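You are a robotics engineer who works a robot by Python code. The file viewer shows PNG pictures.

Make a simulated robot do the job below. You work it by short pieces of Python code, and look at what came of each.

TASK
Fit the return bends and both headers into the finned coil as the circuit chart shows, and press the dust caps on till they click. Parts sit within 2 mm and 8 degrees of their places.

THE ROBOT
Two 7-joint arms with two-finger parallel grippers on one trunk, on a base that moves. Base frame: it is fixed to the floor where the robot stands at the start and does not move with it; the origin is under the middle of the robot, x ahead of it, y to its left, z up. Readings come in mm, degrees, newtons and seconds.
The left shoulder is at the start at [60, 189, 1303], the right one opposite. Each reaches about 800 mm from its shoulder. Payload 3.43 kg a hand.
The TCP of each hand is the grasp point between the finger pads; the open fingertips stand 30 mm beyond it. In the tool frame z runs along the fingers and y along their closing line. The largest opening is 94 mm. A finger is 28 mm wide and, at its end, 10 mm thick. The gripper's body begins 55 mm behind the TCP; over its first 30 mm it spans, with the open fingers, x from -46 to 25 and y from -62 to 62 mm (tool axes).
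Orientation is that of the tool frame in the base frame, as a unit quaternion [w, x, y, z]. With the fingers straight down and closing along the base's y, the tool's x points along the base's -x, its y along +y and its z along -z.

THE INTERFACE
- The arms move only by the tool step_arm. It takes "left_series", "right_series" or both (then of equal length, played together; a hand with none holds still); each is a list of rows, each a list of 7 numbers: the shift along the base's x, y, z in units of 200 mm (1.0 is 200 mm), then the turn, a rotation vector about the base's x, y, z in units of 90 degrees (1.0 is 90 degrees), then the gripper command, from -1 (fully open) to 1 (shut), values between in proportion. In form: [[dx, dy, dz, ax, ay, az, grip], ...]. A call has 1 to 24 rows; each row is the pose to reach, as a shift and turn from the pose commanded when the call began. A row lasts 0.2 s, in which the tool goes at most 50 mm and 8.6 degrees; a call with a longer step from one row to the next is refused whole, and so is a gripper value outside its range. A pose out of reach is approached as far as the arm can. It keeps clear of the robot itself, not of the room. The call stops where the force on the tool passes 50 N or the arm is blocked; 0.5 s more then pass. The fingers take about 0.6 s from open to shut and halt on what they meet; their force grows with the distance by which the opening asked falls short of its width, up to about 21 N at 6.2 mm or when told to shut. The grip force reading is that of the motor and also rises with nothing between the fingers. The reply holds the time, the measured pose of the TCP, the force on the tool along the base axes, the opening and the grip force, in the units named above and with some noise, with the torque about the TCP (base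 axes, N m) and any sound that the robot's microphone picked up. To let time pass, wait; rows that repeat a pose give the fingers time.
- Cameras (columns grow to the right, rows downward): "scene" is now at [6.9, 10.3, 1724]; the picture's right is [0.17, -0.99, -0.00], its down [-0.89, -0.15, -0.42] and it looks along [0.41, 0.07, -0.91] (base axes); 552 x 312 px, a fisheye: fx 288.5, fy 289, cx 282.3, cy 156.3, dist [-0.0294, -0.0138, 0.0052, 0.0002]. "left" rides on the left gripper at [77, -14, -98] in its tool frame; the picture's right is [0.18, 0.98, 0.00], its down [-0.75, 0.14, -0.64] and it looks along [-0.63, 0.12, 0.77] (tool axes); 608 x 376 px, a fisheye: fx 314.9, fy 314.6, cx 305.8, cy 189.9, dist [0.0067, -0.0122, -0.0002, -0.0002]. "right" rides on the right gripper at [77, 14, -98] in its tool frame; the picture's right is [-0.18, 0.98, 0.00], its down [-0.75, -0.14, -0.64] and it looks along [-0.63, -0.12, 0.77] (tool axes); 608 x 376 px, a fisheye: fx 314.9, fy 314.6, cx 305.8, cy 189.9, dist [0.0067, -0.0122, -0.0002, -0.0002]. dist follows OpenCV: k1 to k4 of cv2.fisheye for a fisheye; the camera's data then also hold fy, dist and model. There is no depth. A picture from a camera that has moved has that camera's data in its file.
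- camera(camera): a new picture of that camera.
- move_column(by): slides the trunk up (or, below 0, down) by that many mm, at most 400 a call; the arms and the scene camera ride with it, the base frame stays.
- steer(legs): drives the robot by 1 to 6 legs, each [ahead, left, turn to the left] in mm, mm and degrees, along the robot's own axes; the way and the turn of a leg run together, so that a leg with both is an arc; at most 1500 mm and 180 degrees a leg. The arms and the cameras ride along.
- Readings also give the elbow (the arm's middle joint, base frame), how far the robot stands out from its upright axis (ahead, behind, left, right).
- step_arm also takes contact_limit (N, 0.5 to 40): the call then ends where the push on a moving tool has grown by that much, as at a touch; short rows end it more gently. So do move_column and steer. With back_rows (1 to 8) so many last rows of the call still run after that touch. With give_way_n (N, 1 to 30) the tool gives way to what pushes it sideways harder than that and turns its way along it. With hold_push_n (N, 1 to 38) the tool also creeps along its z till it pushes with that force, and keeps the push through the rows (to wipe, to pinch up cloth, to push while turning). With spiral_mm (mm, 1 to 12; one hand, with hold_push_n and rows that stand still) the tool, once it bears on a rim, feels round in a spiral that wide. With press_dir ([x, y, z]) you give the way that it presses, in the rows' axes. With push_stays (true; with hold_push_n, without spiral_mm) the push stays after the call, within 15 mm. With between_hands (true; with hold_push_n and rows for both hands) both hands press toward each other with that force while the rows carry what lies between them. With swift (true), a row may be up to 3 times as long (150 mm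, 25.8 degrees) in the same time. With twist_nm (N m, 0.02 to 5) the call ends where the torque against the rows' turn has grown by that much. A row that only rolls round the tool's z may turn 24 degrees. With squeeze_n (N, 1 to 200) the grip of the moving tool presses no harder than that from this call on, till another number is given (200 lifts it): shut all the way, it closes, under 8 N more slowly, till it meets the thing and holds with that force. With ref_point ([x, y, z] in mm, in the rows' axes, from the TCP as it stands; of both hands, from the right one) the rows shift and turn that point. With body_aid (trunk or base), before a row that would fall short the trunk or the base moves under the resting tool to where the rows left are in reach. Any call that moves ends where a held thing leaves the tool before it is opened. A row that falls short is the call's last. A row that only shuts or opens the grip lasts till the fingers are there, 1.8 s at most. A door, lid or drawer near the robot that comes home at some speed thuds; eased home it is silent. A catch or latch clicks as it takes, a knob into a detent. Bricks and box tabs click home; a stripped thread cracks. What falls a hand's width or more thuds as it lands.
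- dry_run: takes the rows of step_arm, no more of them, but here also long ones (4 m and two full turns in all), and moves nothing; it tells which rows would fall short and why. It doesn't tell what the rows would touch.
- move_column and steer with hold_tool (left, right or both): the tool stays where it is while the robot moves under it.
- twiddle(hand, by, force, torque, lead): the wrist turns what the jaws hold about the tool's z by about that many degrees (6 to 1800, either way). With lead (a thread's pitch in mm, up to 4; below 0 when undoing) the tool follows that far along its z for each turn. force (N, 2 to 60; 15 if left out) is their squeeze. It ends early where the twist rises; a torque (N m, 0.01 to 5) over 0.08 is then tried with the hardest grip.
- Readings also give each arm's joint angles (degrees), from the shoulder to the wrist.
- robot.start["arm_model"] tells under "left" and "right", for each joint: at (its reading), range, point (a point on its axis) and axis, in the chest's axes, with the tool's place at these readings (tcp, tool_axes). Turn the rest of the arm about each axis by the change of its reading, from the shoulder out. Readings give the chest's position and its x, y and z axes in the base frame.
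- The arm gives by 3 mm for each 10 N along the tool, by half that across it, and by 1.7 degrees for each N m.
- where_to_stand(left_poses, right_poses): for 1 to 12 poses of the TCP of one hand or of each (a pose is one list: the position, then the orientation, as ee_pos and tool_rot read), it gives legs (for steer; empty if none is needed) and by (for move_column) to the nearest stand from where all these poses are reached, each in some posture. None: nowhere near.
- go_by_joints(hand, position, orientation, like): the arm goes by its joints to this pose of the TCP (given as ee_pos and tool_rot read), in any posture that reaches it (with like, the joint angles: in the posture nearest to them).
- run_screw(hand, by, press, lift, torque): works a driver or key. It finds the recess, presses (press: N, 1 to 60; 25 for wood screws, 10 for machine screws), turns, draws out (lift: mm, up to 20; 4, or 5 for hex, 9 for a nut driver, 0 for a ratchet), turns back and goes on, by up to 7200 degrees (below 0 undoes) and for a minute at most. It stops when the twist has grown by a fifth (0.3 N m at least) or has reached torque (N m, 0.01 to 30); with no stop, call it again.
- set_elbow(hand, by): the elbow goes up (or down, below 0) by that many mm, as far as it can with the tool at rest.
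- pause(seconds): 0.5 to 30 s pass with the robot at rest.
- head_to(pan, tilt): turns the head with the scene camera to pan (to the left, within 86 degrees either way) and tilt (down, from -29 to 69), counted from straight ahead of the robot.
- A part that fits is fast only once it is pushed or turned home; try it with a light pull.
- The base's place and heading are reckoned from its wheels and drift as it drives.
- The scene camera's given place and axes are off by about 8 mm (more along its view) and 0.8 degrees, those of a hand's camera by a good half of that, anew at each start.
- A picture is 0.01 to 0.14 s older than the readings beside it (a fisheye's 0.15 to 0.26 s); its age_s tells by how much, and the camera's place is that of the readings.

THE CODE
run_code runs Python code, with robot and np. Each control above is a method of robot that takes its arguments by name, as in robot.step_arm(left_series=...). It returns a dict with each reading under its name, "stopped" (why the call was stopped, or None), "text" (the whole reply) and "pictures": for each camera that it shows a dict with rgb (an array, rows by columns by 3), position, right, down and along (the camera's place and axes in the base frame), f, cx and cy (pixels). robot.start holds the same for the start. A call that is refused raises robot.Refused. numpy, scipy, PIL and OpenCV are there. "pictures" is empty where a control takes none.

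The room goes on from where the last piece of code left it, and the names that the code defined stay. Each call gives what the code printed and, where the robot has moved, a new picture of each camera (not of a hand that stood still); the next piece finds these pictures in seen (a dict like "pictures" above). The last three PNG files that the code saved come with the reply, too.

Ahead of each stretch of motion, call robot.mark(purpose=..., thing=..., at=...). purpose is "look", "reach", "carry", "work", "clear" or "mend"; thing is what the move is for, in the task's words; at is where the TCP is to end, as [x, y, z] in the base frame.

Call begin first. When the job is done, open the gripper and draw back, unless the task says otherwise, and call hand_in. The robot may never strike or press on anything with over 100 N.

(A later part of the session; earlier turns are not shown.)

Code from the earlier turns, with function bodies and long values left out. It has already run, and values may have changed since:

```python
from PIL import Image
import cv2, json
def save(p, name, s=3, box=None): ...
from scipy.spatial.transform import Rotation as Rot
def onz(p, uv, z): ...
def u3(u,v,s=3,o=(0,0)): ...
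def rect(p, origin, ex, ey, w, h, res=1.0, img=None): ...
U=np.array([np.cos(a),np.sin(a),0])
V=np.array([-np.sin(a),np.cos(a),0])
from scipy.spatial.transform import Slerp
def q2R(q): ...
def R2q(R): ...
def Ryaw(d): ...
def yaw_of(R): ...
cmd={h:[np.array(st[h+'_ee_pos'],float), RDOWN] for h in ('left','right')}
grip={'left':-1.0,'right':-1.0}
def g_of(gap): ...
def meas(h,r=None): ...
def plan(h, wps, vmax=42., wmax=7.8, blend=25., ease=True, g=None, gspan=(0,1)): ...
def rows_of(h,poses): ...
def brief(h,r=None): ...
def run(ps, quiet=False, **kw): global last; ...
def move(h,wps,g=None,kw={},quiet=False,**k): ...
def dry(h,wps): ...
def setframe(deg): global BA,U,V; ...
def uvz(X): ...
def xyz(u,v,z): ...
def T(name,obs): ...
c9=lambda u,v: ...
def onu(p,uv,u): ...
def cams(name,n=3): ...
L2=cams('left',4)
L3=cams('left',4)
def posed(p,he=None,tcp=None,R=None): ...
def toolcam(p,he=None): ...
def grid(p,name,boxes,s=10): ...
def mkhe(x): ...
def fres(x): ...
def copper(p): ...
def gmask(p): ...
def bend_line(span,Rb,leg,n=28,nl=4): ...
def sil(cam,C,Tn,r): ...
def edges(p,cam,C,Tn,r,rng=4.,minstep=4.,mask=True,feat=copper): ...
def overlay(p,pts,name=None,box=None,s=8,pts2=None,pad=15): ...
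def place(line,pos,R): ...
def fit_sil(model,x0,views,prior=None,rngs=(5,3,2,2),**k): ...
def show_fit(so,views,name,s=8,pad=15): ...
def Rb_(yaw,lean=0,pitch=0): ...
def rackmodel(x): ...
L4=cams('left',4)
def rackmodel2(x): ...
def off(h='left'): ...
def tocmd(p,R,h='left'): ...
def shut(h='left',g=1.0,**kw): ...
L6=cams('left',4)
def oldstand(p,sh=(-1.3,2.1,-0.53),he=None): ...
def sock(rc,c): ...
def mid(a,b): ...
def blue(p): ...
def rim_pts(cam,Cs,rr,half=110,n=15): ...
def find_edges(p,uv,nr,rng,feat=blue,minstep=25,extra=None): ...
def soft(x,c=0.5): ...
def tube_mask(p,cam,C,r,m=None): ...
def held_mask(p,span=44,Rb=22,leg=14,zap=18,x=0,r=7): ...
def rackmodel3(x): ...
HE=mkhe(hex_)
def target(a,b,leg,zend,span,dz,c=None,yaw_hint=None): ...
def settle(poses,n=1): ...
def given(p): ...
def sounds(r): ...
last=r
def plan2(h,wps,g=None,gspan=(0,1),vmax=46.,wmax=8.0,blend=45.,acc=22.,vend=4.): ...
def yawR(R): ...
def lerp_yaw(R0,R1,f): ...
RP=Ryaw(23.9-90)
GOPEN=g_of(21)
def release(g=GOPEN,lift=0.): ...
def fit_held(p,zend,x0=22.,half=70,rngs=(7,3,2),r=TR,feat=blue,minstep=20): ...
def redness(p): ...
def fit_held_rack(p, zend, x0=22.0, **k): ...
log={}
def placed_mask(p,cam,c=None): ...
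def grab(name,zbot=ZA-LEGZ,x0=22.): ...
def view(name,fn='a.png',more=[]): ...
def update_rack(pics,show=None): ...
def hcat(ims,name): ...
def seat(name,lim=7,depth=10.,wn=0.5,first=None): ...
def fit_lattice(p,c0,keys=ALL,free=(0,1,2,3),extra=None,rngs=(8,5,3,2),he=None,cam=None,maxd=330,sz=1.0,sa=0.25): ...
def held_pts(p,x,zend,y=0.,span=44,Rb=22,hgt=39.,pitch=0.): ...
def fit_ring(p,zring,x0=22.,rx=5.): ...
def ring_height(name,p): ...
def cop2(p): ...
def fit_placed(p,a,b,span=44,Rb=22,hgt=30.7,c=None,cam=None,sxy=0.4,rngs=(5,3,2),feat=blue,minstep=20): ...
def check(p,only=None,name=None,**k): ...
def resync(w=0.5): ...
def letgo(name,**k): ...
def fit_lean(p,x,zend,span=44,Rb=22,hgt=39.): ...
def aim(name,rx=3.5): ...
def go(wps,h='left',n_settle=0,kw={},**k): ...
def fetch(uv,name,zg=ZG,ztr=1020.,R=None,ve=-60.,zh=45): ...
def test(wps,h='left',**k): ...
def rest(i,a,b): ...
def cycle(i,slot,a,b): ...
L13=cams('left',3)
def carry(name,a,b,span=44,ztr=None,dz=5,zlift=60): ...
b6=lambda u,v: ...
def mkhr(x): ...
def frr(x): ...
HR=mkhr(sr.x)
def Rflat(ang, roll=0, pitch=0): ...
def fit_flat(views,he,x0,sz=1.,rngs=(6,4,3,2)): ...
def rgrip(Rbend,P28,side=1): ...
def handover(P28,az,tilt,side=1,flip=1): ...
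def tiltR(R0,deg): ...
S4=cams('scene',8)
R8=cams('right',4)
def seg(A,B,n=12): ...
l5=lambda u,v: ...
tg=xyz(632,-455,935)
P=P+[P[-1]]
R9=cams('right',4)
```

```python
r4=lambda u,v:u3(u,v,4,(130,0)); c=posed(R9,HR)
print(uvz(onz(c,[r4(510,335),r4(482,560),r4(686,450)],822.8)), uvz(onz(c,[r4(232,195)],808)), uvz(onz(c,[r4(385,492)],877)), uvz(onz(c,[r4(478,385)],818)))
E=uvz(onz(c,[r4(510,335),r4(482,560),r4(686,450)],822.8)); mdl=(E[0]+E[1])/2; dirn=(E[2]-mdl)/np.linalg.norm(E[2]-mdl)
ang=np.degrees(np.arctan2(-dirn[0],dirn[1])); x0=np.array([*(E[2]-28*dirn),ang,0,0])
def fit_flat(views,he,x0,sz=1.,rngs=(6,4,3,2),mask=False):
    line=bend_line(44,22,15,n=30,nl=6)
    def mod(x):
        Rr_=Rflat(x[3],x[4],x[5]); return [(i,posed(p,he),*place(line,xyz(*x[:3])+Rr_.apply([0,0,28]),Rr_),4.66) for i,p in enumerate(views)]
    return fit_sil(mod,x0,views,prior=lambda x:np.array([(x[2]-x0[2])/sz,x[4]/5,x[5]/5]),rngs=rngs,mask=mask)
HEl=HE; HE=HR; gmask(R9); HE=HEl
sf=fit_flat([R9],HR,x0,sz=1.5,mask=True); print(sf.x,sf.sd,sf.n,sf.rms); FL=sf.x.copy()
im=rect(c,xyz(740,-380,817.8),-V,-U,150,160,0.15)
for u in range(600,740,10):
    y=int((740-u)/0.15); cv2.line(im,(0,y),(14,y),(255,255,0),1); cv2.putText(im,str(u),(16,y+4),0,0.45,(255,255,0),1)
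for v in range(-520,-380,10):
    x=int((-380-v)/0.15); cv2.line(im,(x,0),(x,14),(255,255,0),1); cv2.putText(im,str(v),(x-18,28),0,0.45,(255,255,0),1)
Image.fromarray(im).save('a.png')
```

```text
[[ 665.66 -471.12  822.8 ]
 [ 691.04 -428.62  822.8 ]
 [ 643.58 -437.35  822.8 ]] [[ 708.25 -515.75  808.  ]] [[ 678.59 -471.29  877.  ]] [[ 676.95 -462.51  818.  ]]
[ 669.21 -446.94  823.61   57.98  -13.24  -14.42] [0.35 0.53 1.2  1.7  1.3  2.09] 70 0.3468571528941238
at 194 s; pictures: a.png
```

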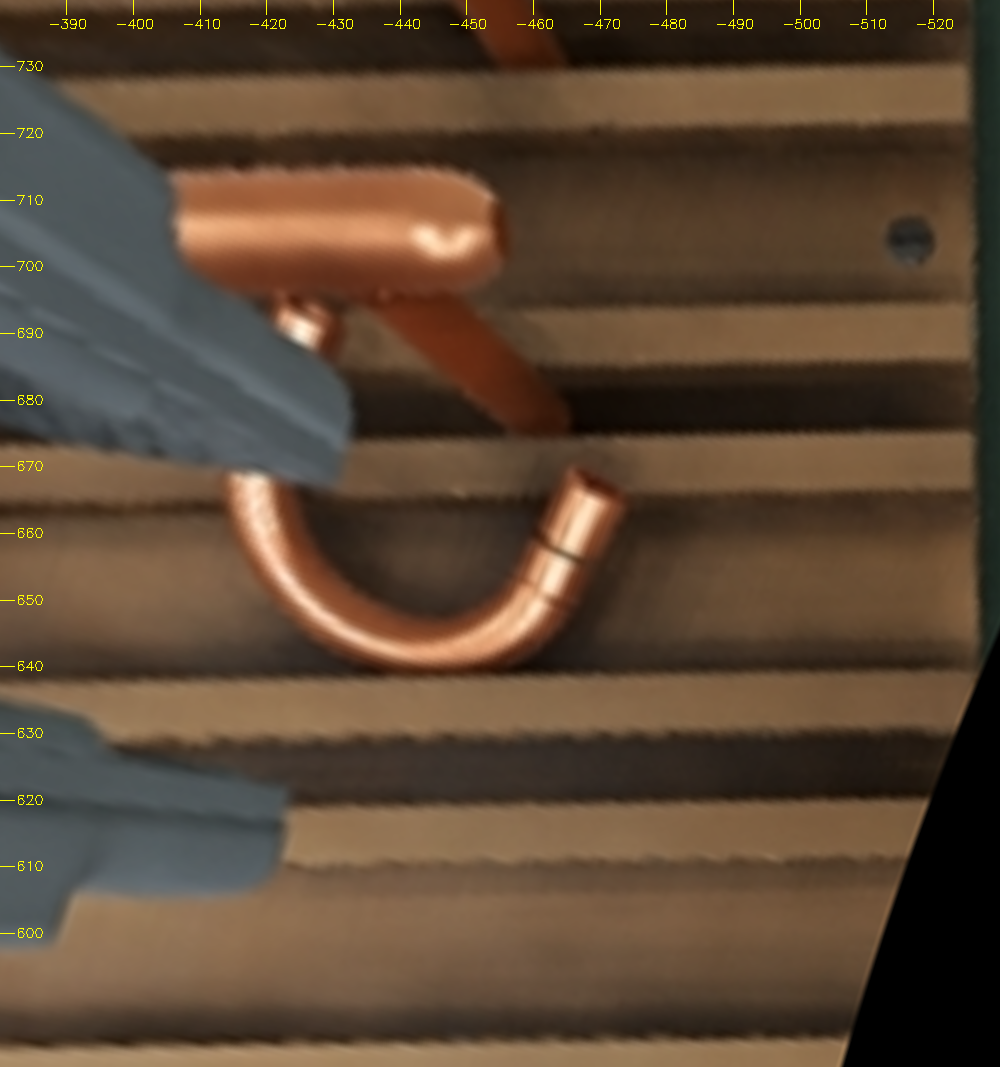

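```python
views=[L3,L4,L6,L13,log['short return bend 3']['G'],log['short return bend 6']['G'],log['short return bend 8']['G'],log['short return bend 7']['G']]
T('tall1 top',[(posed(L3),u3(1420,440)),(posed(L13),l5(322,335))]); T('tall2 top',[(posed(L2),u3(1295,20)),(posed(L13),l5(400,930))])
def tallmodel(x):
    z,span,Rb=x[:3]; line=bend_line(span,Rb,(z-822)-Rb,n=16,nl=5); out=[]
    for i,p in enumerate(views):
        cam=posed(p,None,p['tcp']+x[9+3*i:12+3*i])
        for k in range(2):
            u,v,le=x[3+3*k:6+3*k]; Rr_=Rb_(23.9+90,le); out.append((i,cam,*place(line,xyz(u,v,807)+Rr_.apply([0,0,z-807]),Rr_),4.6))
    return out
x0=np.array([864,76.2,18,626,-205,0,625.5,-335,0]+[0]*24)
ims=[overlay(views[i],np.vstack([sil(*m[1:])[0] for m in tallmodel(x0) if m[0]==i]),s=3,box=(330,0,608,300)) for i in (3,5)]; hcat(ims,'a.png')
```

```text
tall1 top [ 626.27 -197.16  872.93] [array([ 0.7, -1.8]), array([0.3, 2.3])]
tall2 top [ 625.82 -318.81  867.64] [array([-0.6, -0.1]), array([0.6, 0.1])]
at 194 s; pictures: a.png
```

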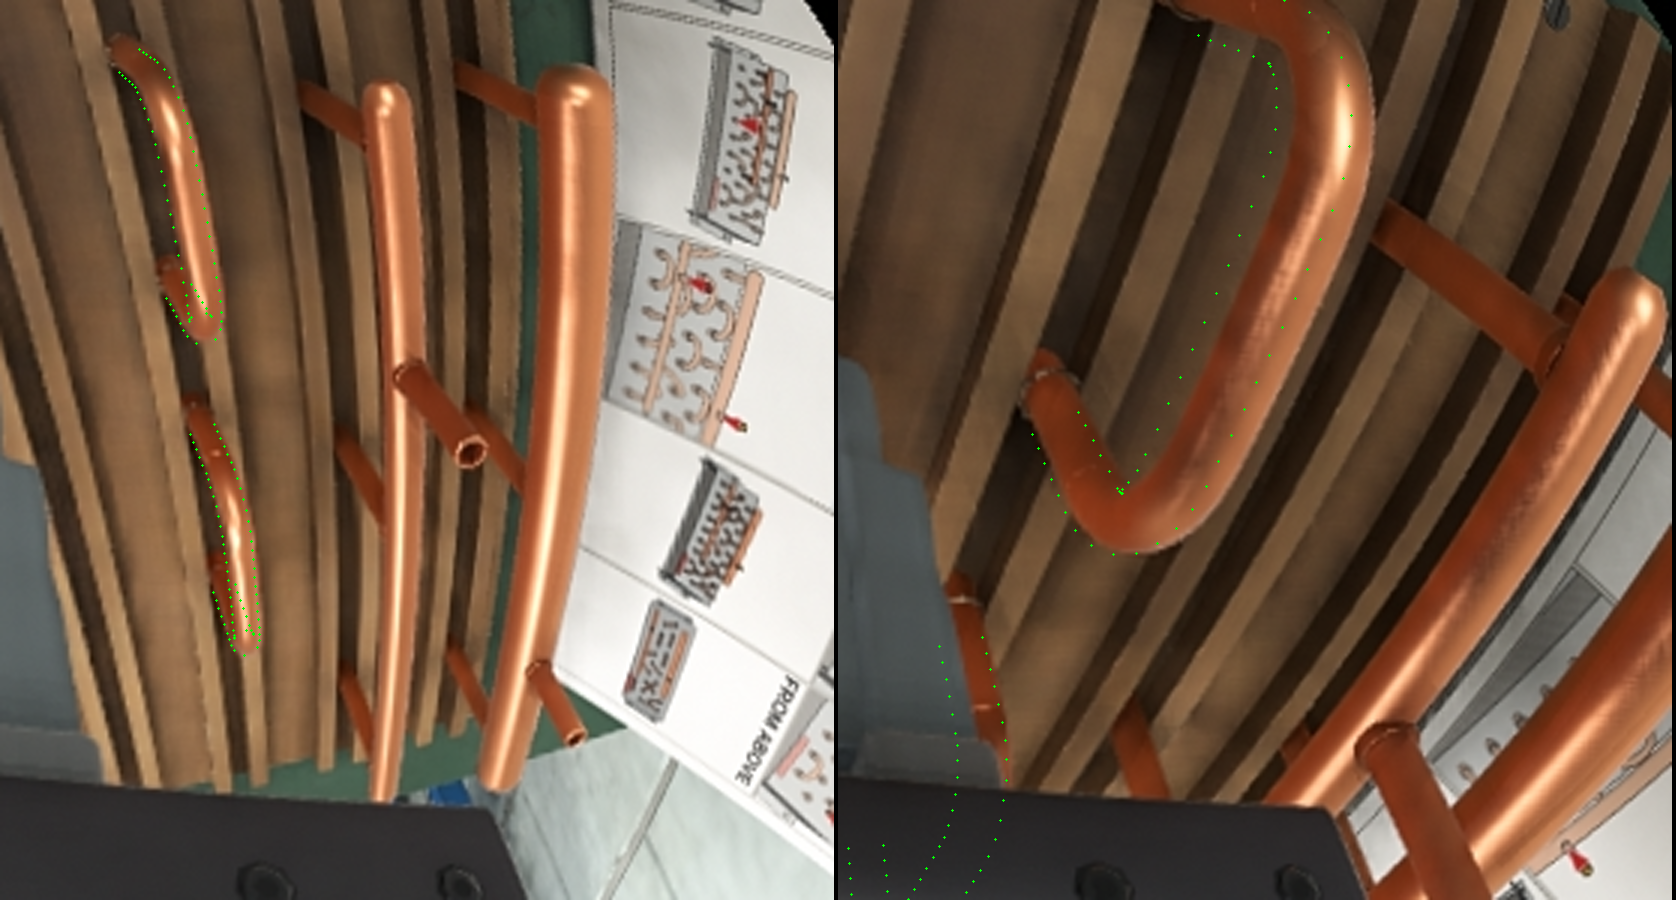

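```python
x0=np.array([866,76.2,17,627.5,-204,1,627,-330,0]+[0]*24)
st_=fit_sil(tallmodel,x0,views,prior=lambda x:np.concatenate([x[9:]/0.8,[(x[1]-76.2)/0.3]]),rngs=(9,6,4,3,2,2))
print(st_.x[:9],st_.sd[:9],st_.n,st_.rms); print(st_.x[9:].reshape(-1,3))
offs=st_.x[9:].reshape(-1,3)
def header_geom(c,Rr_,pr,hz,stubx,stubh,legtop=None,legbot=12):
    """c: middle leg's end; frame x along the pipe (towards +v), z up"""
    out=[]
    out.append((*place(seg([-138,0,hz],[138,0,hz],40),c,Rr_),pr))
    for lx in (-132,0,132): out.append((*place(seg([lx,0,legbot],[lx,0,hz-pr-3],7),c,Rr_),4.6))
    out.append((*place(seg([stubx,0,hz+pr+3],[stubx,0,hz+stubh-2],6),c,Rr_),4.6))
    return out
def cat(parts): return np.vstack([q[0] for q in parts]),np.vstack([q[1] for q in parts]),np.concatenate([np.full(len(q[0]),q[2]) for q in parts])
def hdrmodel(x):
    parts=[]
    for k in range(2):
        u,v,ang,le,pr,hz,sx=x[7*k:7*k+7]; parts+=header_geom(xyz(u,v,807),Rb_(ang+90,le),pr,hz,sx,43)
    C,Tn,r=cat(parts)
    return [(i,posed(p,None,p['tcp']+offs[i]),C,Tn,r) for i,p in enumerate(views)]
x0=np.array([681,-324,23.9,0,6.3,69,66, 736,-324,23.9,0,9.5,74,-66])
sh_=fit_sil(hdrmodel,x0,views,rngs=(9,6,4,3,2,2)); print(sh_.x.reshape(2,7),sh_.sd.reshape(2,7),sh_.n,sh_.rms)
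hcat([overlay(views[i],np.vstack([sil(*m[1:])[0] for m in sh_.model+st_.model if m[0]==i]),s=3,box=(330,0,608,330)) for i in (3,6)],'a.png')
```

```text
[ 871.07   75.79   22.25  624.85 -202.12    0.05  624.87 -331.63   -0.5 ] [0.39 0.19 0.18 0.44 0.32 0.27 0.45 0.5  0.28] 371 0.240154357388142
[[ 0.24  0.06 -0.07]
 [ 0.1   1.74  0.08]
 [ 0.34 -0.67 -0.38]
 [-0.98  0.03  0.19]
 [-0.07 -1.48  0.54]
 [ 0.41 -0.21  0.36]
 [-0.55  0.35  0.16]
 [ 0.52  0.18  0.31]]
[[ 680.06 -322.23   23.77   -0.86    6.32   68.21   66.45]
 [ 733.95 -322.     23.66   -0.54   10.66   74.57  -64.79]] [[0.24 0.07 0.05 0.21 0.03 0.08 0.17]
 [0.39 0.1  0.05 0.29 0.03 0.07 0.23]] 636 0.3534554454634629
at 194 s; pictures: a.png
```

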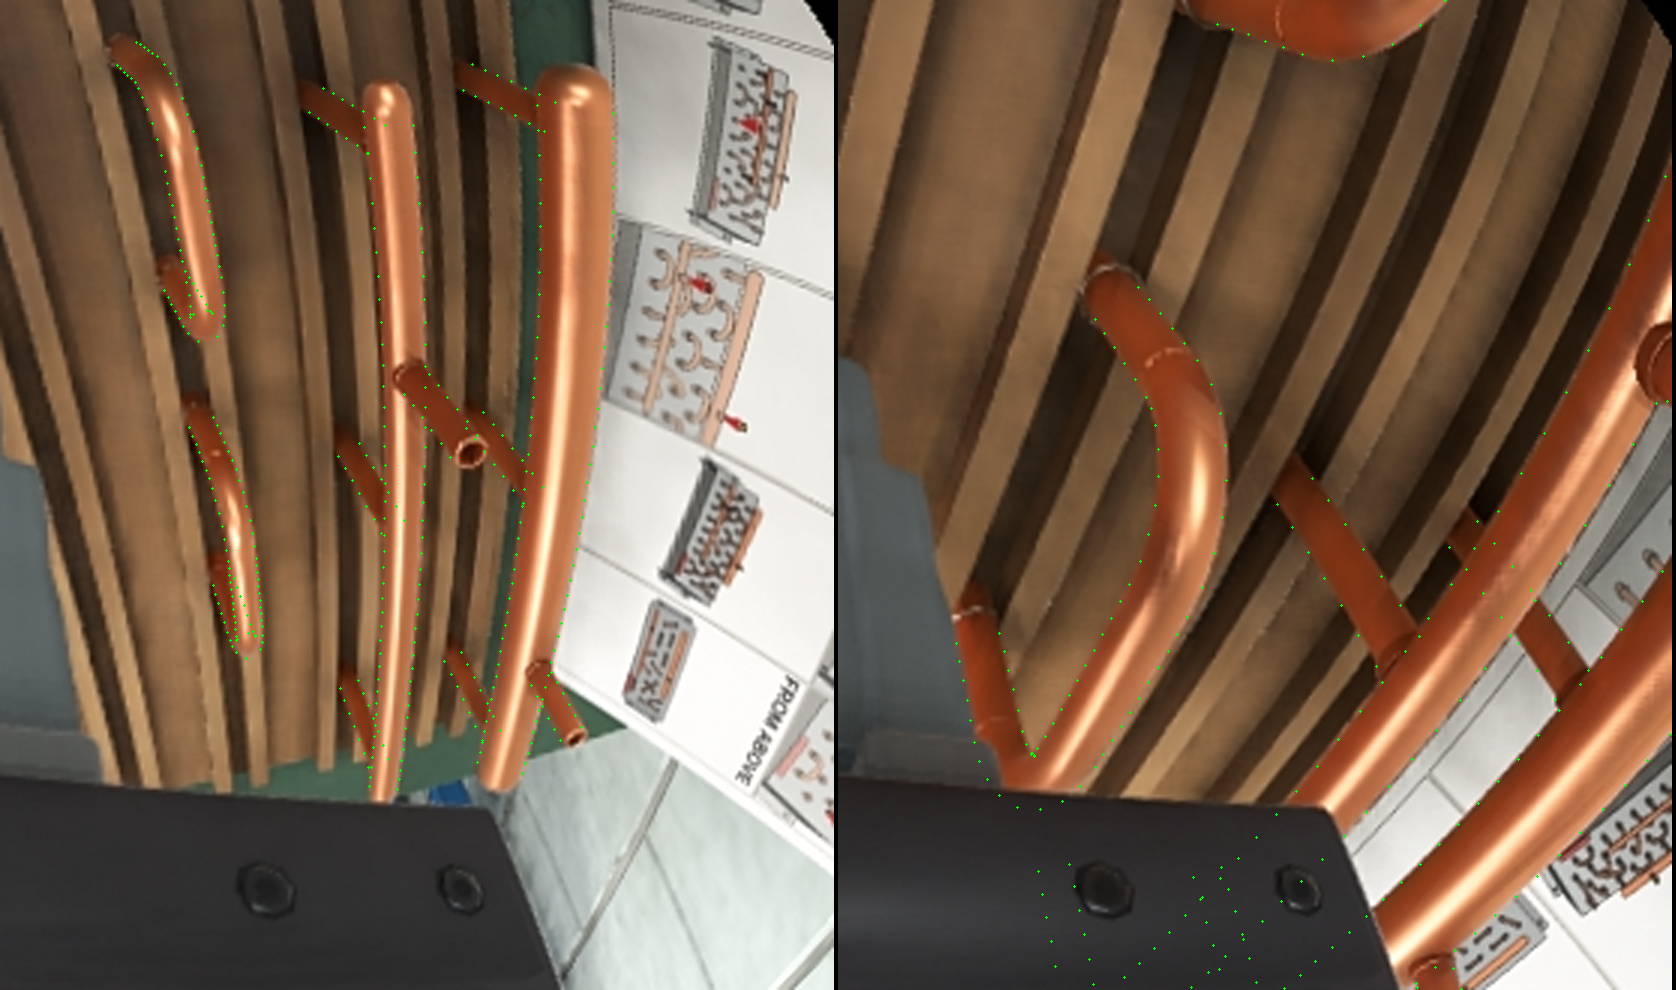

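```python
TALL=[st_.x[3:5].copy(),st_.x[6:8].copy()]; HDR=sh_.x.reshape(2,7).copy()
def flat_line(x,leg=17): Rr_=Rflat(x[3],x[4],x[5]); return place(bend_line(44,22,leg,n=16,nl=2),xyz(*x[:3])+Rr_.apply([0,0,28]),Rr_)[0]
print(uvz(flat_line(FL)).round(1))
RX=tiltR(Ryaw(23.9),-16); print(uvz(RX.apply([0,0,1])))
Ttip=xyz(666,-444.5,818.9); px=Ttip-RX.apply([0,0,30]); pre=px-RX.apply([0,0,52])
wp=[(xyz(628,-448,925),tiltR(Ryaw(45),-10)),(pre,RX)]
print(uvz(pre),test(wp,h='right'),dry('right',[(pre,RX),(px,RX)]))
robot.mark(purpose='mend',thing='fallen short return bend',at=px.tolist())
go(wp,h='right',g=g_of(76),gspan=(0.5,0.9),n_settle=1)
R10=cams('right',4); HE=HR; gmask(R10); HE=HEl
sf=fit_flat([R9,R10],HR,FL.copy(),sz=3,mask=True); print(sf.x,sf.sd,sf.n,sf.rms); show_fit(sf,[R9,R10],'a.png',s=8,pad=22)
print(uvz(flat_line(sf.x)).round(1))
```

```text
[[ 668.  -471.4  821.5]
 [ 661.  -467.   819.4]
 [ 654.  -462.7  817.2]
 [ 650.7 -460.1  816.3]
 [ 647.9 -456.9  815.5]
 [ 645.7 -453.2  815. ]
 [ 644.2 -449.2  814.8]
 [ 643.5 -444.9  814.9]
 [ 643.7 -440.6  815.2]
 [ 644.6 -436.4  815.8]
 [ 646.2 -432.6  816.6]
 [ 648.6 -429.1  817.7]
 [ 651.5 -426.2  818.9]
 [ 655.  -424.   820.3]
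 [ 658.8 -422.6  821.7]
 [ 662.8 -421.9  823.1]
 [ 666.9 -422.1  824.5]
 [ 670.9 -423.2  825.8]
 [ 674.6 -425.   827. ]
 [ 681.6 -429.4  829.1]
 [ 688.5 -433.8  831.2]]
[ 0.28 -0.   -0.96]
[ 643.4  -444.46  897.72] (13, 'every row is in reach') every row is in reach
right t 197.2 pos [ 769.5 -144.3  896.3] ypr [ 24.48 -14.53   6.36] F [0.8, -1.0, -0.2] T [-0.01, 0.0, -0.02] gap 76.3 gf 0.1 stop None
   rows 14 cmd-meas [-0.95 -0.04  1.42]
[ 669.53 -443.95  820.45   51.13  -14.99  -19.4 ] [0.25 0.07 0.47 0.77 0.87 1.09] 145 0.5435215983488365
[[ 665.7 -468.2  818.7]
 [ 659.5 -463.2  815.9]
 [ 653.3 -458.1  813.1]
 [ 650.3 -455.2  811.8]
 [ 648.  -451.8  810.7]
 [ 646.3 -447.9  809.9]
 [ 645.3 -443.7  809.5]
 [ 645.1 -439.4  809.4]
 [ 645.7 -435.1  809.6]
 [ 647.  -431.1  810.2]
 [ 649.  -427.4  811.1]
 [ 651.6 -424.2  812.3]
 [ 654.7 -421.6  813.8]
 [ 658.3 -419.7  815.4]
 [ 662.1 -418.6  817.1]
 [ 666.  -418.4  818.9]
 [ 669.9 -419.   820.6]
 [ 673.6 -420.5  822.3]
 [ 677.  -422.7  823.8]
 [ 683.2 -427.7  826.6]
 [ 689.5 -432.7  829.5]]
at 197 s; pictures: scene, right, a.png
```

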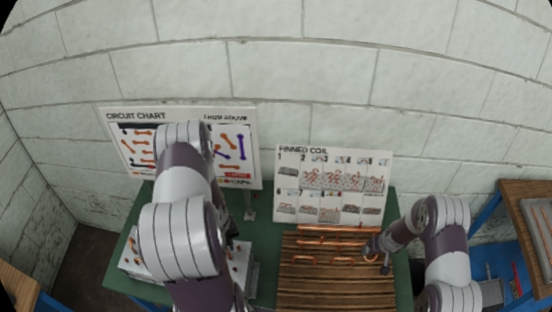

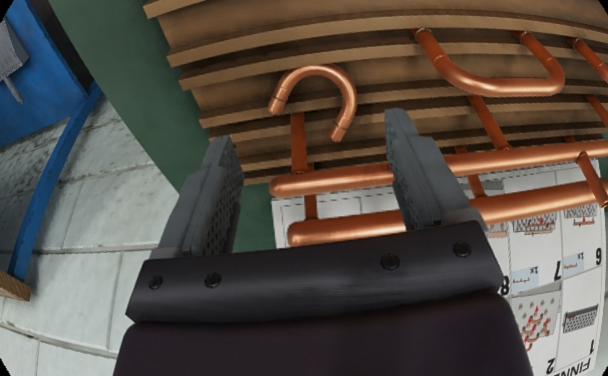

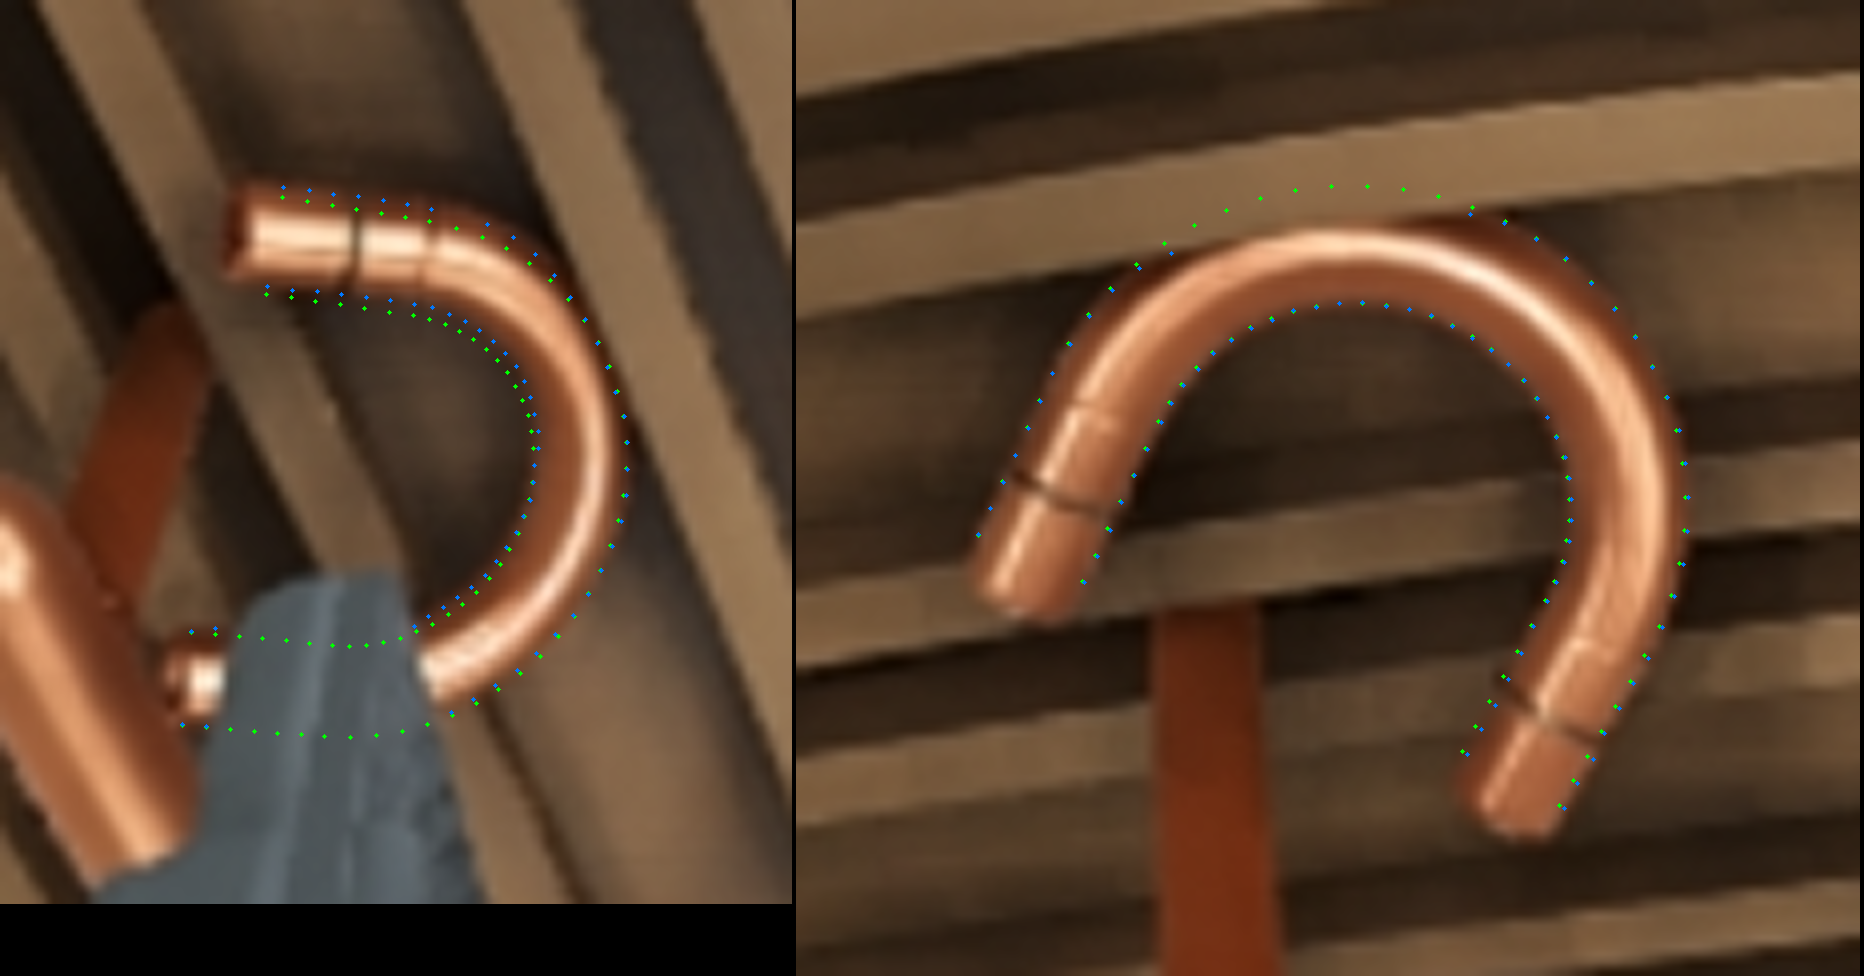

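```python
c=posed(R10,HR)
im=rect(c,xyz(700,-400,818),-V,-U,90,80,0.1)
for u in range(620,700,5):
    y=int((700-u)/0.1); cv2.line(im,(0,y),(14,y),(255,255,0),1); cv2.putText(im,str(u),(16,y+4),0,0.45,(255,255,0),1)
for v in range(-480,-400,10):
    x=int((-400-v)/0.1); cv2.line(im,(x,0),(x,14),(255,255,0),1); cv2.putText(im,str(v),(x-18,28),0,0.45,(255,255,0),1)
def pm(x): return [(0,c,*seg(xyz(x[0],-465,x[1]),xyz(x[0],-420,x[1]),15),6.32)]
sp=fit_sil(pm,[680,876.5],[R10],prior=lambda x:[(x[1]-876.5)/0.7],rngs=(10,5,3),mask=False); print(sp.x,sp.n,sp.rms)
hcat([im,overlay(R10,sil(*sp.model[0][1:])[0],s=5,box=(240,50,400,210))],'a.png')
```

```text
[676.06 875.08] 28 0.5613557802454155
at 197 s; pictures: a.png
```

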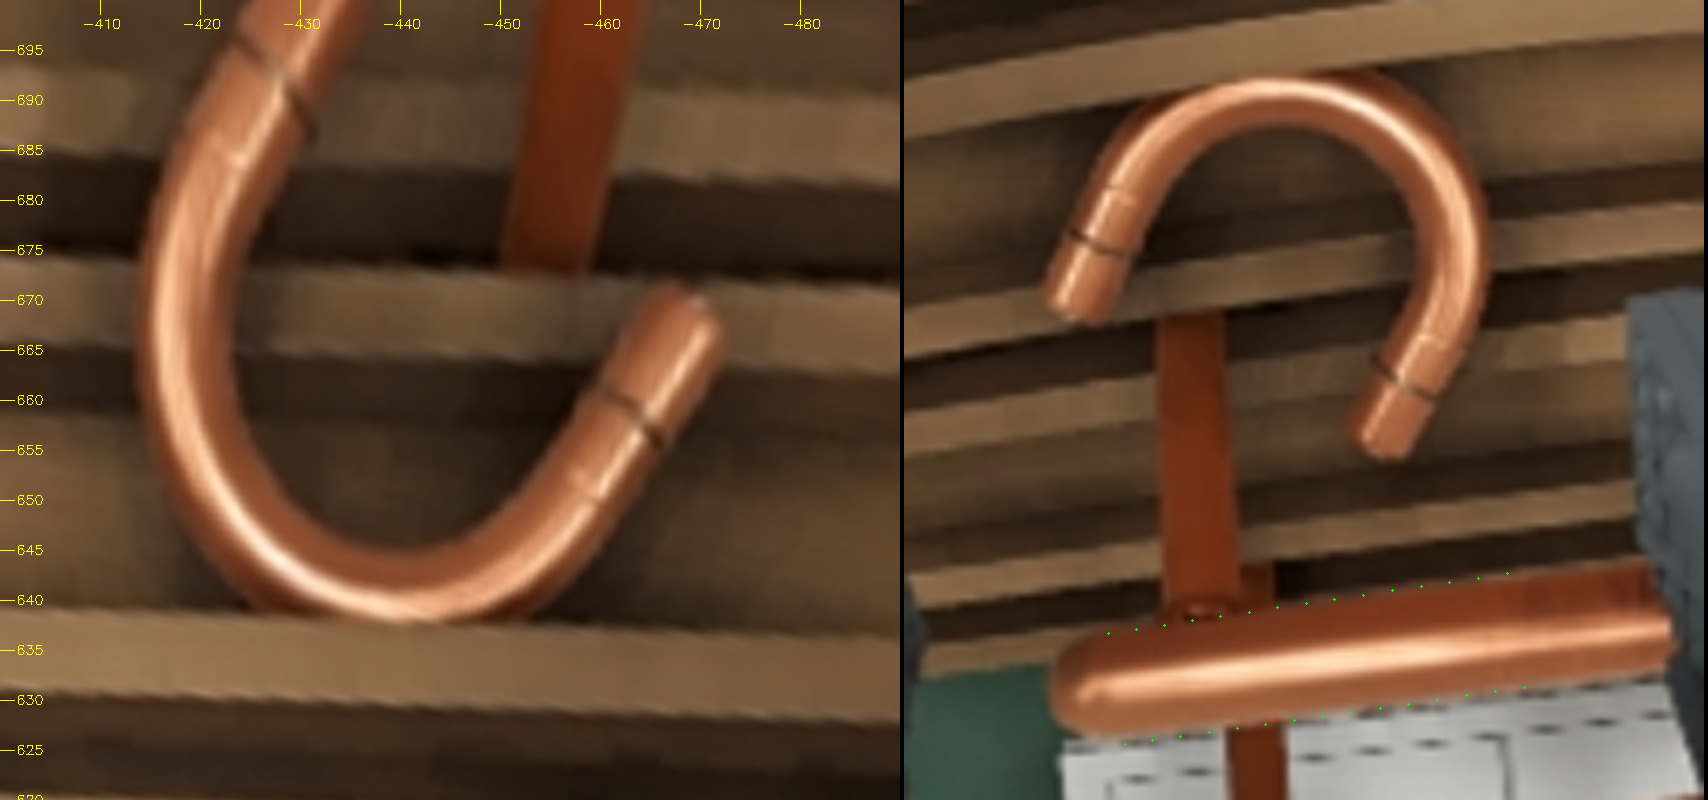

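```python
RX=tiltR(Ryaw(23.0),-20); zt=RX.apply([0,0,1.])
px=xyz(663.5,-443.2,818.4)-zt*30
go([(px-zt*9,RX,18)],h='right',g=g_of(72),vend=8)
r=run({'right':[(px+zt*dz,RX,grip['right']) for dz in (-5,-2,1,4,7)]},contact_limit=3.5)
if r['stopped']: cmd['right'][0]=px+zt*((meas('right')[0]-px)@zt)
print('tip',uvz(meas('right')[0]+zt*30))
R11=cams('right',3); HE=HR; gmask(R11); HE=HEl
sf=fit_flat([R11],HR,FL.copy(),sz=3,mask=True,rngs=(8,6,4,3,2)); print(sf.x,sf.n,sf.rms)
print(R11['R'].inv().apply(flat_line(sf.x)-R11['tcp'])[[0,7,15,16,20]])
overlay(R11,sil(*sf.model[0][1:])[0],'a.png',box=(190,50,440,250),s=5);
```

```text
right t 198.8 pos [ 773.7 -139.8  854.6] ypr [ 24.42 -18.54   8.2 ] F [0.2, -0.2, 1.1] T [0.01, -0.02, -0.03] gap 72.0 gf 0.1 stop None
   rows 3 cmd-meas [ 0.42 -0.43  0.45]
right t 200.3 pos [ 775.8 -138.5  846.4] ypr [ 24.39 -18.32   8.15] F [0.8, 0.2, 0.8] T [-0.02, 0.03, -0.01] gap 72.0 gf 0.0 stop stopped in row 5 (right hand): the force on the tool changed by as much as was asked; the commanded pose now lies on the row's line, as far along as the tool got
tip [ 662.65 -442.25  818.21]
[ 665.55 -442.42  825.1    64.4   -11.48    0.81] 66 0.6110369796033053
[[ -4.41 -24.3   29.08]
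 [ 21.1   -0.87  17.21]
 [  2.07  23.73  17.78]
 [ -2.08  23.95  18.91]
 [-24.43  14.83  27.06]]
at 200 s; pictures: scene, right, a.png
```

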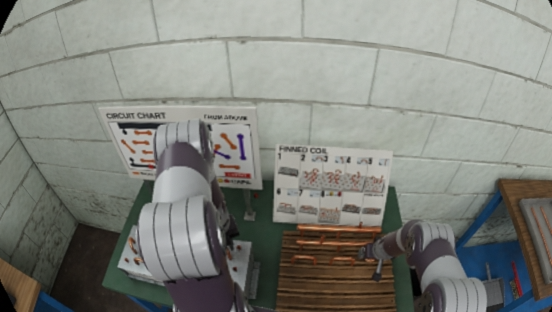

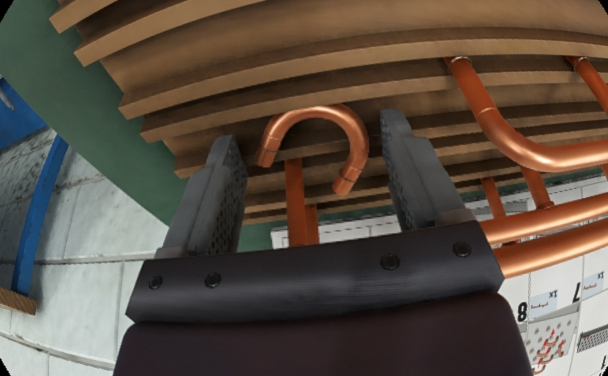

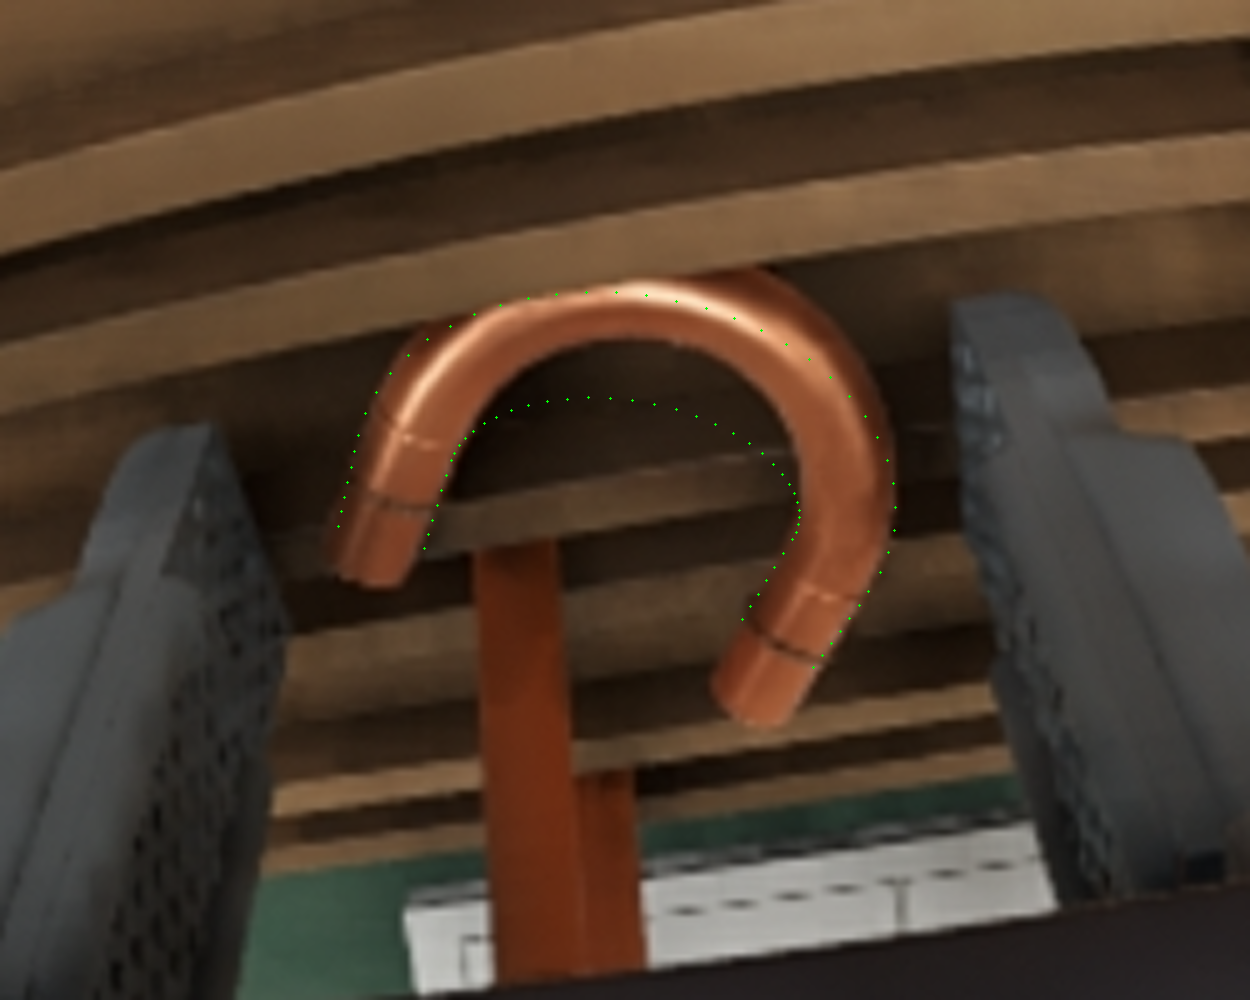

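```python
p0,R0=cmd['right']; p1=p0+[0,0,0.3]
r=run({'right':[(p1,R0,1.0)]*2},squeeze_n=9)
if r['right_finger_gap']>50 and r['right_grasp_force']<6:
    r=run({'right':[(p1,R0,1.0)]*2},squeeze_n=9)
assert 50<r['right_finger_gap']<62
R12=cams('right',2)
go([(p1+[0,0,14],R0,5)],h='right',vend=4)
R13=cams('right',3)
hcat([overlay(p,np.array([[0,0]]),box=(210,60,420,250),s=4) for p in (R12,R13)],'a.png')
```

```text
right t 201.6 pos [ 776.2 -138.8  846.5] ypr [ 24.51 -18.17   8.25] F [-0.8, -0.2, 0.6] T [0.03, 0.03, 0.02] gap 57.6 gf 8.4 stop None
right t 202.8 pos [ 778.6 -138.3  859.4] ypr [ 24.5  -18.19   8.14] F [0.8, 0.0, 0.4] T [-0.02, -0.01, 0.04] gap 57.6 gf 8.0 stop None
   rows 3 cmd-meas [-1.68 -0.74  1.6 ]
at 203 s; pictures: scene, right, a.png
```

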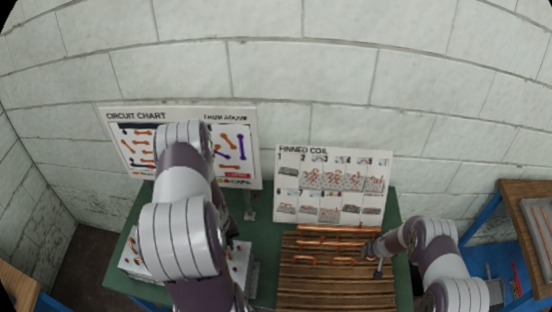

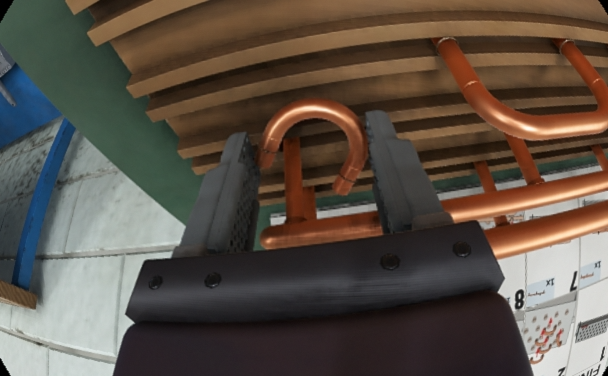

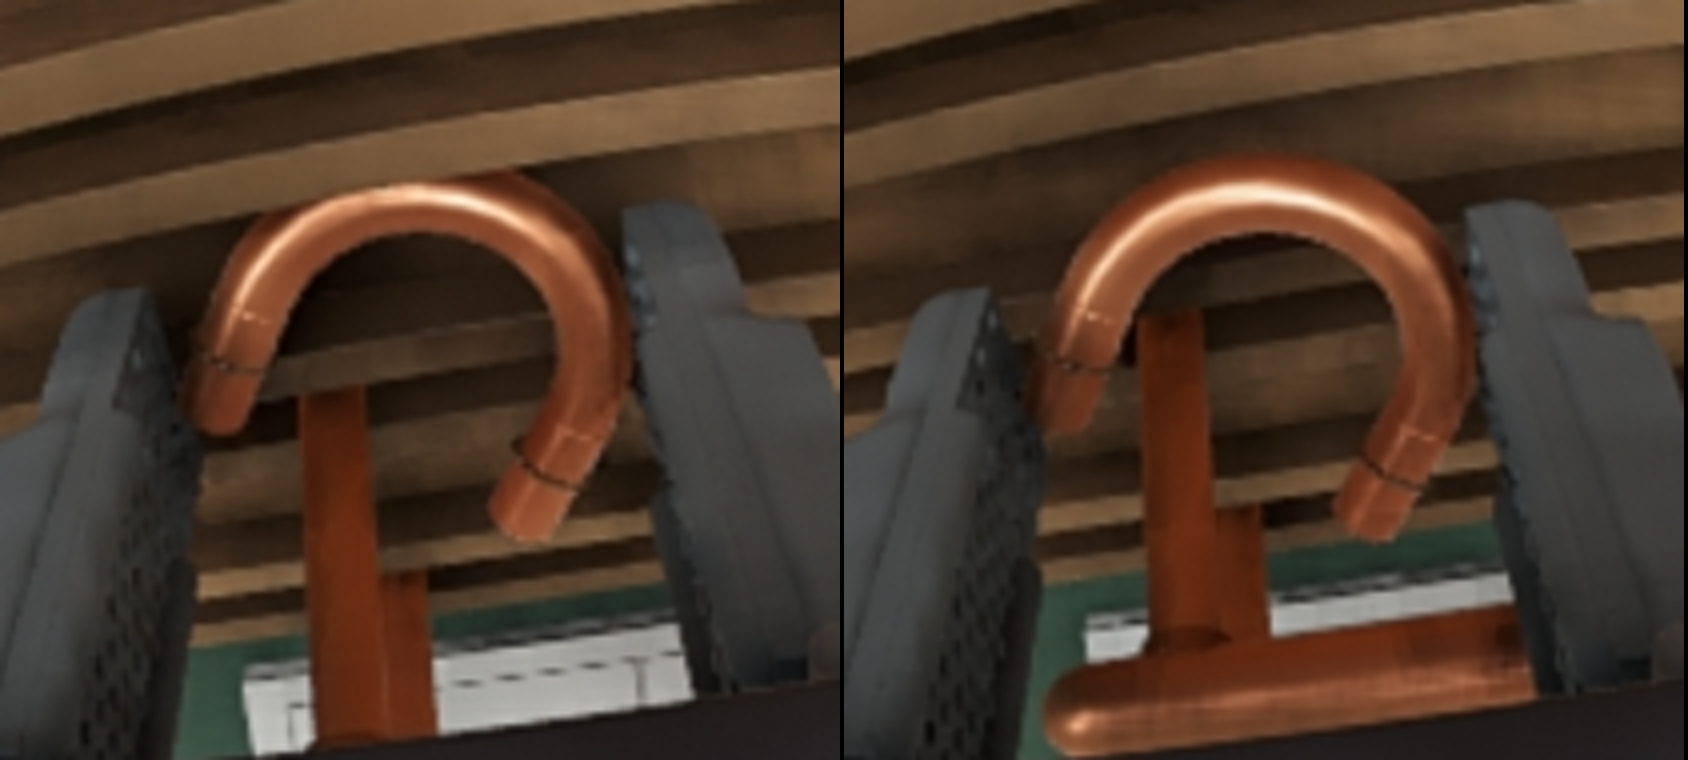

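```python
def fit_inhand_right(p,x0,rngs=(6,4,3,2,2)):
    # x: P28 in the tool frame, in-plane angle, two tilts
    HE_=globals()['HE']; globals()['HE']=HR; gmask(p); globals()['HE']=HE_
    line=bend_line(44,22,15,n=30,nl=6); c=toolcam(p,HR)
    def Rt(x): return Rot.from_euler('xy',x[4:6],degrees=True)*Rot.from_euler('z',x[3],degrees=True)*Rot.from_matrix(np.array([[0,1,0],[0,0,1],[1,0,0]]).T)
    mod=lambda x:[(0,c,*place(line,x[:3]+Rt(x).apply([0,0,28]),Rt(x)),4.66)]
    so=fit_sil(mod,x0,[p],prior=lambda x:np.array([(x[2]-x0[2])/1.5,x[4]/3,x[5]/5]),rngs=rngs); so.R=Rt(so.x); return so
ih=fit_inhand_right(R13,np.array([-6,-2,25.5,35,0,0.]),rngs=(8,6,4,3,2)); print(ih.x,ih.n,ih.rms); show_fit(ih,[R13],'a.png',s=6,pad=20)
def handover2(P28,az,roll,side):
    Rb=Rot.from_euler('z',BA+az-90,degrees=True)*Rot.from_euler('y',roll,degrees=True)
    Mb=Rb.as_matrix(); z=Mb[:,1]; x=side*Mb[:,2]; RR=Rot.from_matrix(np.array([x,np.cross(z,x),z]).T)
    apex=P28+28*Mb[:,2]; zl=-Mb[:,2]; xl=-Mb[:,0]; RL=Rot.from_matrix(np.array([xl,np.cross(zl,xl),zl]).T)
    return Rb,(P28-z*18,RR),(apex-zl*16,RL)
def dry2(lw,rw): return robot.dry_run(left_series=rows_of('left',[(p,R,GOPEN) for p,R in lw]),right_series=rows_of('right',[(p,R,1.0) for p,R in rw]))['text']
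for side,roll,P in ((1,15,xyz(590,-420,960)),(1,-15,xyz(590,-420,960)),(-1,0,xyz(590,-420,960)),(-1,0,xyz(610,-400,960))):
    Rb,(rp,rR),(lp,lR)=handover2(P,-3,roll,side); g0=xyz(543,-535,900)
    if side==1: rw=[(g0,Ryaw(-66)),(xyz(520,-440,950),Ryaw(-143)),(xyz(550,-425,955),Slerp([0,1],Rot.concatenate([Ryaw(-143),rR]))(0.5)),(rp,rR),(rp,rR),(rp,rR)]
    else: rw=[(g0,Ryaw(114)),(xyz(520,-440,950),Ryaw(21)),(xyz(550,-425,955),tiltR(Ryaw(21),-45)),(rp,rR),(rp,rR),(rp,rR)]
    l0=(xyz(590,38,1040),cmd['left'][1]); lw=[l0,l0,l0,(xyz(590,-200,1080),RP),(lp-lR.apply([0,0,50]),lR),(lp,lR)]
    print(side,roll,dry2(lw,rw))
```

```text
[-5.79 -0.58 24.96 32.34  0.14 -4.57] 86 0.18825963005376006
1 15 left hand would fall short: row 5 (row 5: joint 6 at its end (1 is at the shoulder); short by 19.0 mm and 1.0 degrees; no clear posture reaches the last pose from here; it does with the base 0.0 mm ahead and -100.0 to the left; with body_aid the robot looks for a place from which the rows are in reach)
1 -15 right hand would fall short: row 3, 4, 5, 6 (row 3: joint 3, 5 at its end (1 is at the shoulder); short by 12.0 mm and 22.0 degrees; another posture of the arm reaches the last pose; with body_aid the robot looks for a place from which the rows are in reach)
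-1 0 every row is in reach
-1 0 every row is in reach
at 203 s; pictures: scene, a.png
```

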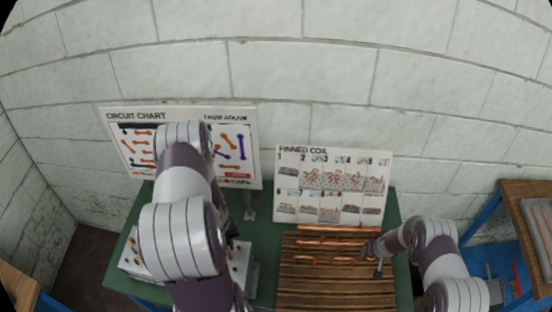

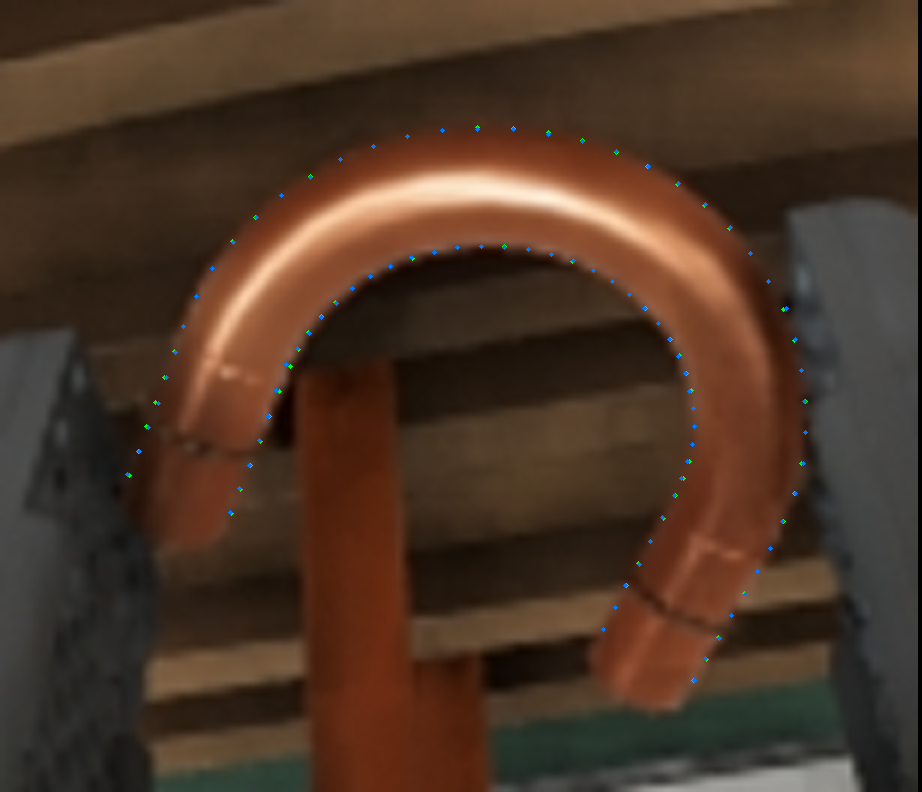

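```python
import inspect
print(cmd,grip)
print(uvz(meas('right')[0]) if True else '')
```

```text
{'left': [array([528.46, 277.39, 979.2 ]), Rotation.from_matrix(array([[ 0.59,  0.81,  0.  ],
                            [ 0.81, -0.59,  0.  ],
                            [ 0.  ,  0.  , -1.  ]]))], 'right': [array([ 776.92, -139.04,  861.  ]), Rotation.from_matrix(array([[-0.86, -0.39,  0.31],
                            [-0.37,  0.92,  0.13],
                            [-0.34, -0.  , -0.94]]))]} {'left': 0.5531914893617021, 'right': np.float64(1.0)}
[ 655.03 -443.03  859.4 ]
at 203 s; pictures: none, as the robot has not moved
```

```python
pr=cams('right',2); ps=cams('scene',2); pl=cams('left',2)
save(pr,'a.png',s=3); save(ps,'b.png',s=3); save(pl,'c.png',s=2)
print(last['text'])
```

```text
t: 202.8
left_ee_pos: [526.9, 277.6, 977.8]
left_tool_rot: [0.003, 0.892, 0.452, -0.004]
left_ft_force: [0.5, -0.6, 0.2]
left_ft_torque: [0.01, 0.03, -0.01]
left_finger_gap: 20.5
left_grasp_force: 0.1
left_joint angles: [41.0, 19.3, 60.7, 88.0, 1.1, 12.4, -168.5]
left_elbow: [460.2, 217.1, 1442.1]
right_ee_pos: [778.6, -138.3, 859.4]
right_tool_rot: [0.169, -0.198, 0.965, 0.035]
right_ft_force: [0.8, 0.0, 0.4]
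right_ft_torque: [-0.02, -0.01, 0.04]
right_finger_gap: 57.6
right_grasp_force: 8.0
right_joint angles: [-17.6, 70.9, 27.5, 59.9, 46.8, 2.5, -51.8]
right_elbow: [589.7, -211.6, 1292.7]
right joints allow a turn about the tool's z of: [330.0, -160.0]
trunk travel left (down, up): [-871.0, 119.0]
robot x, y, heading: [239.1, -110.7, 0.3]
stands out: [576.0, 256.0, 487.0, 270.0]
chest position: [239.4, -110.5, 1298.0]
chest axes: [[1.0, 0.0032, -0.0018], [-0.0032, 1.0, -0.0012], [0.0018, 0.0012, 1.0]]
head pan, tilt: [28.1, 43.9]
at 203 s; pictures: a.png, b.png, c.png
```

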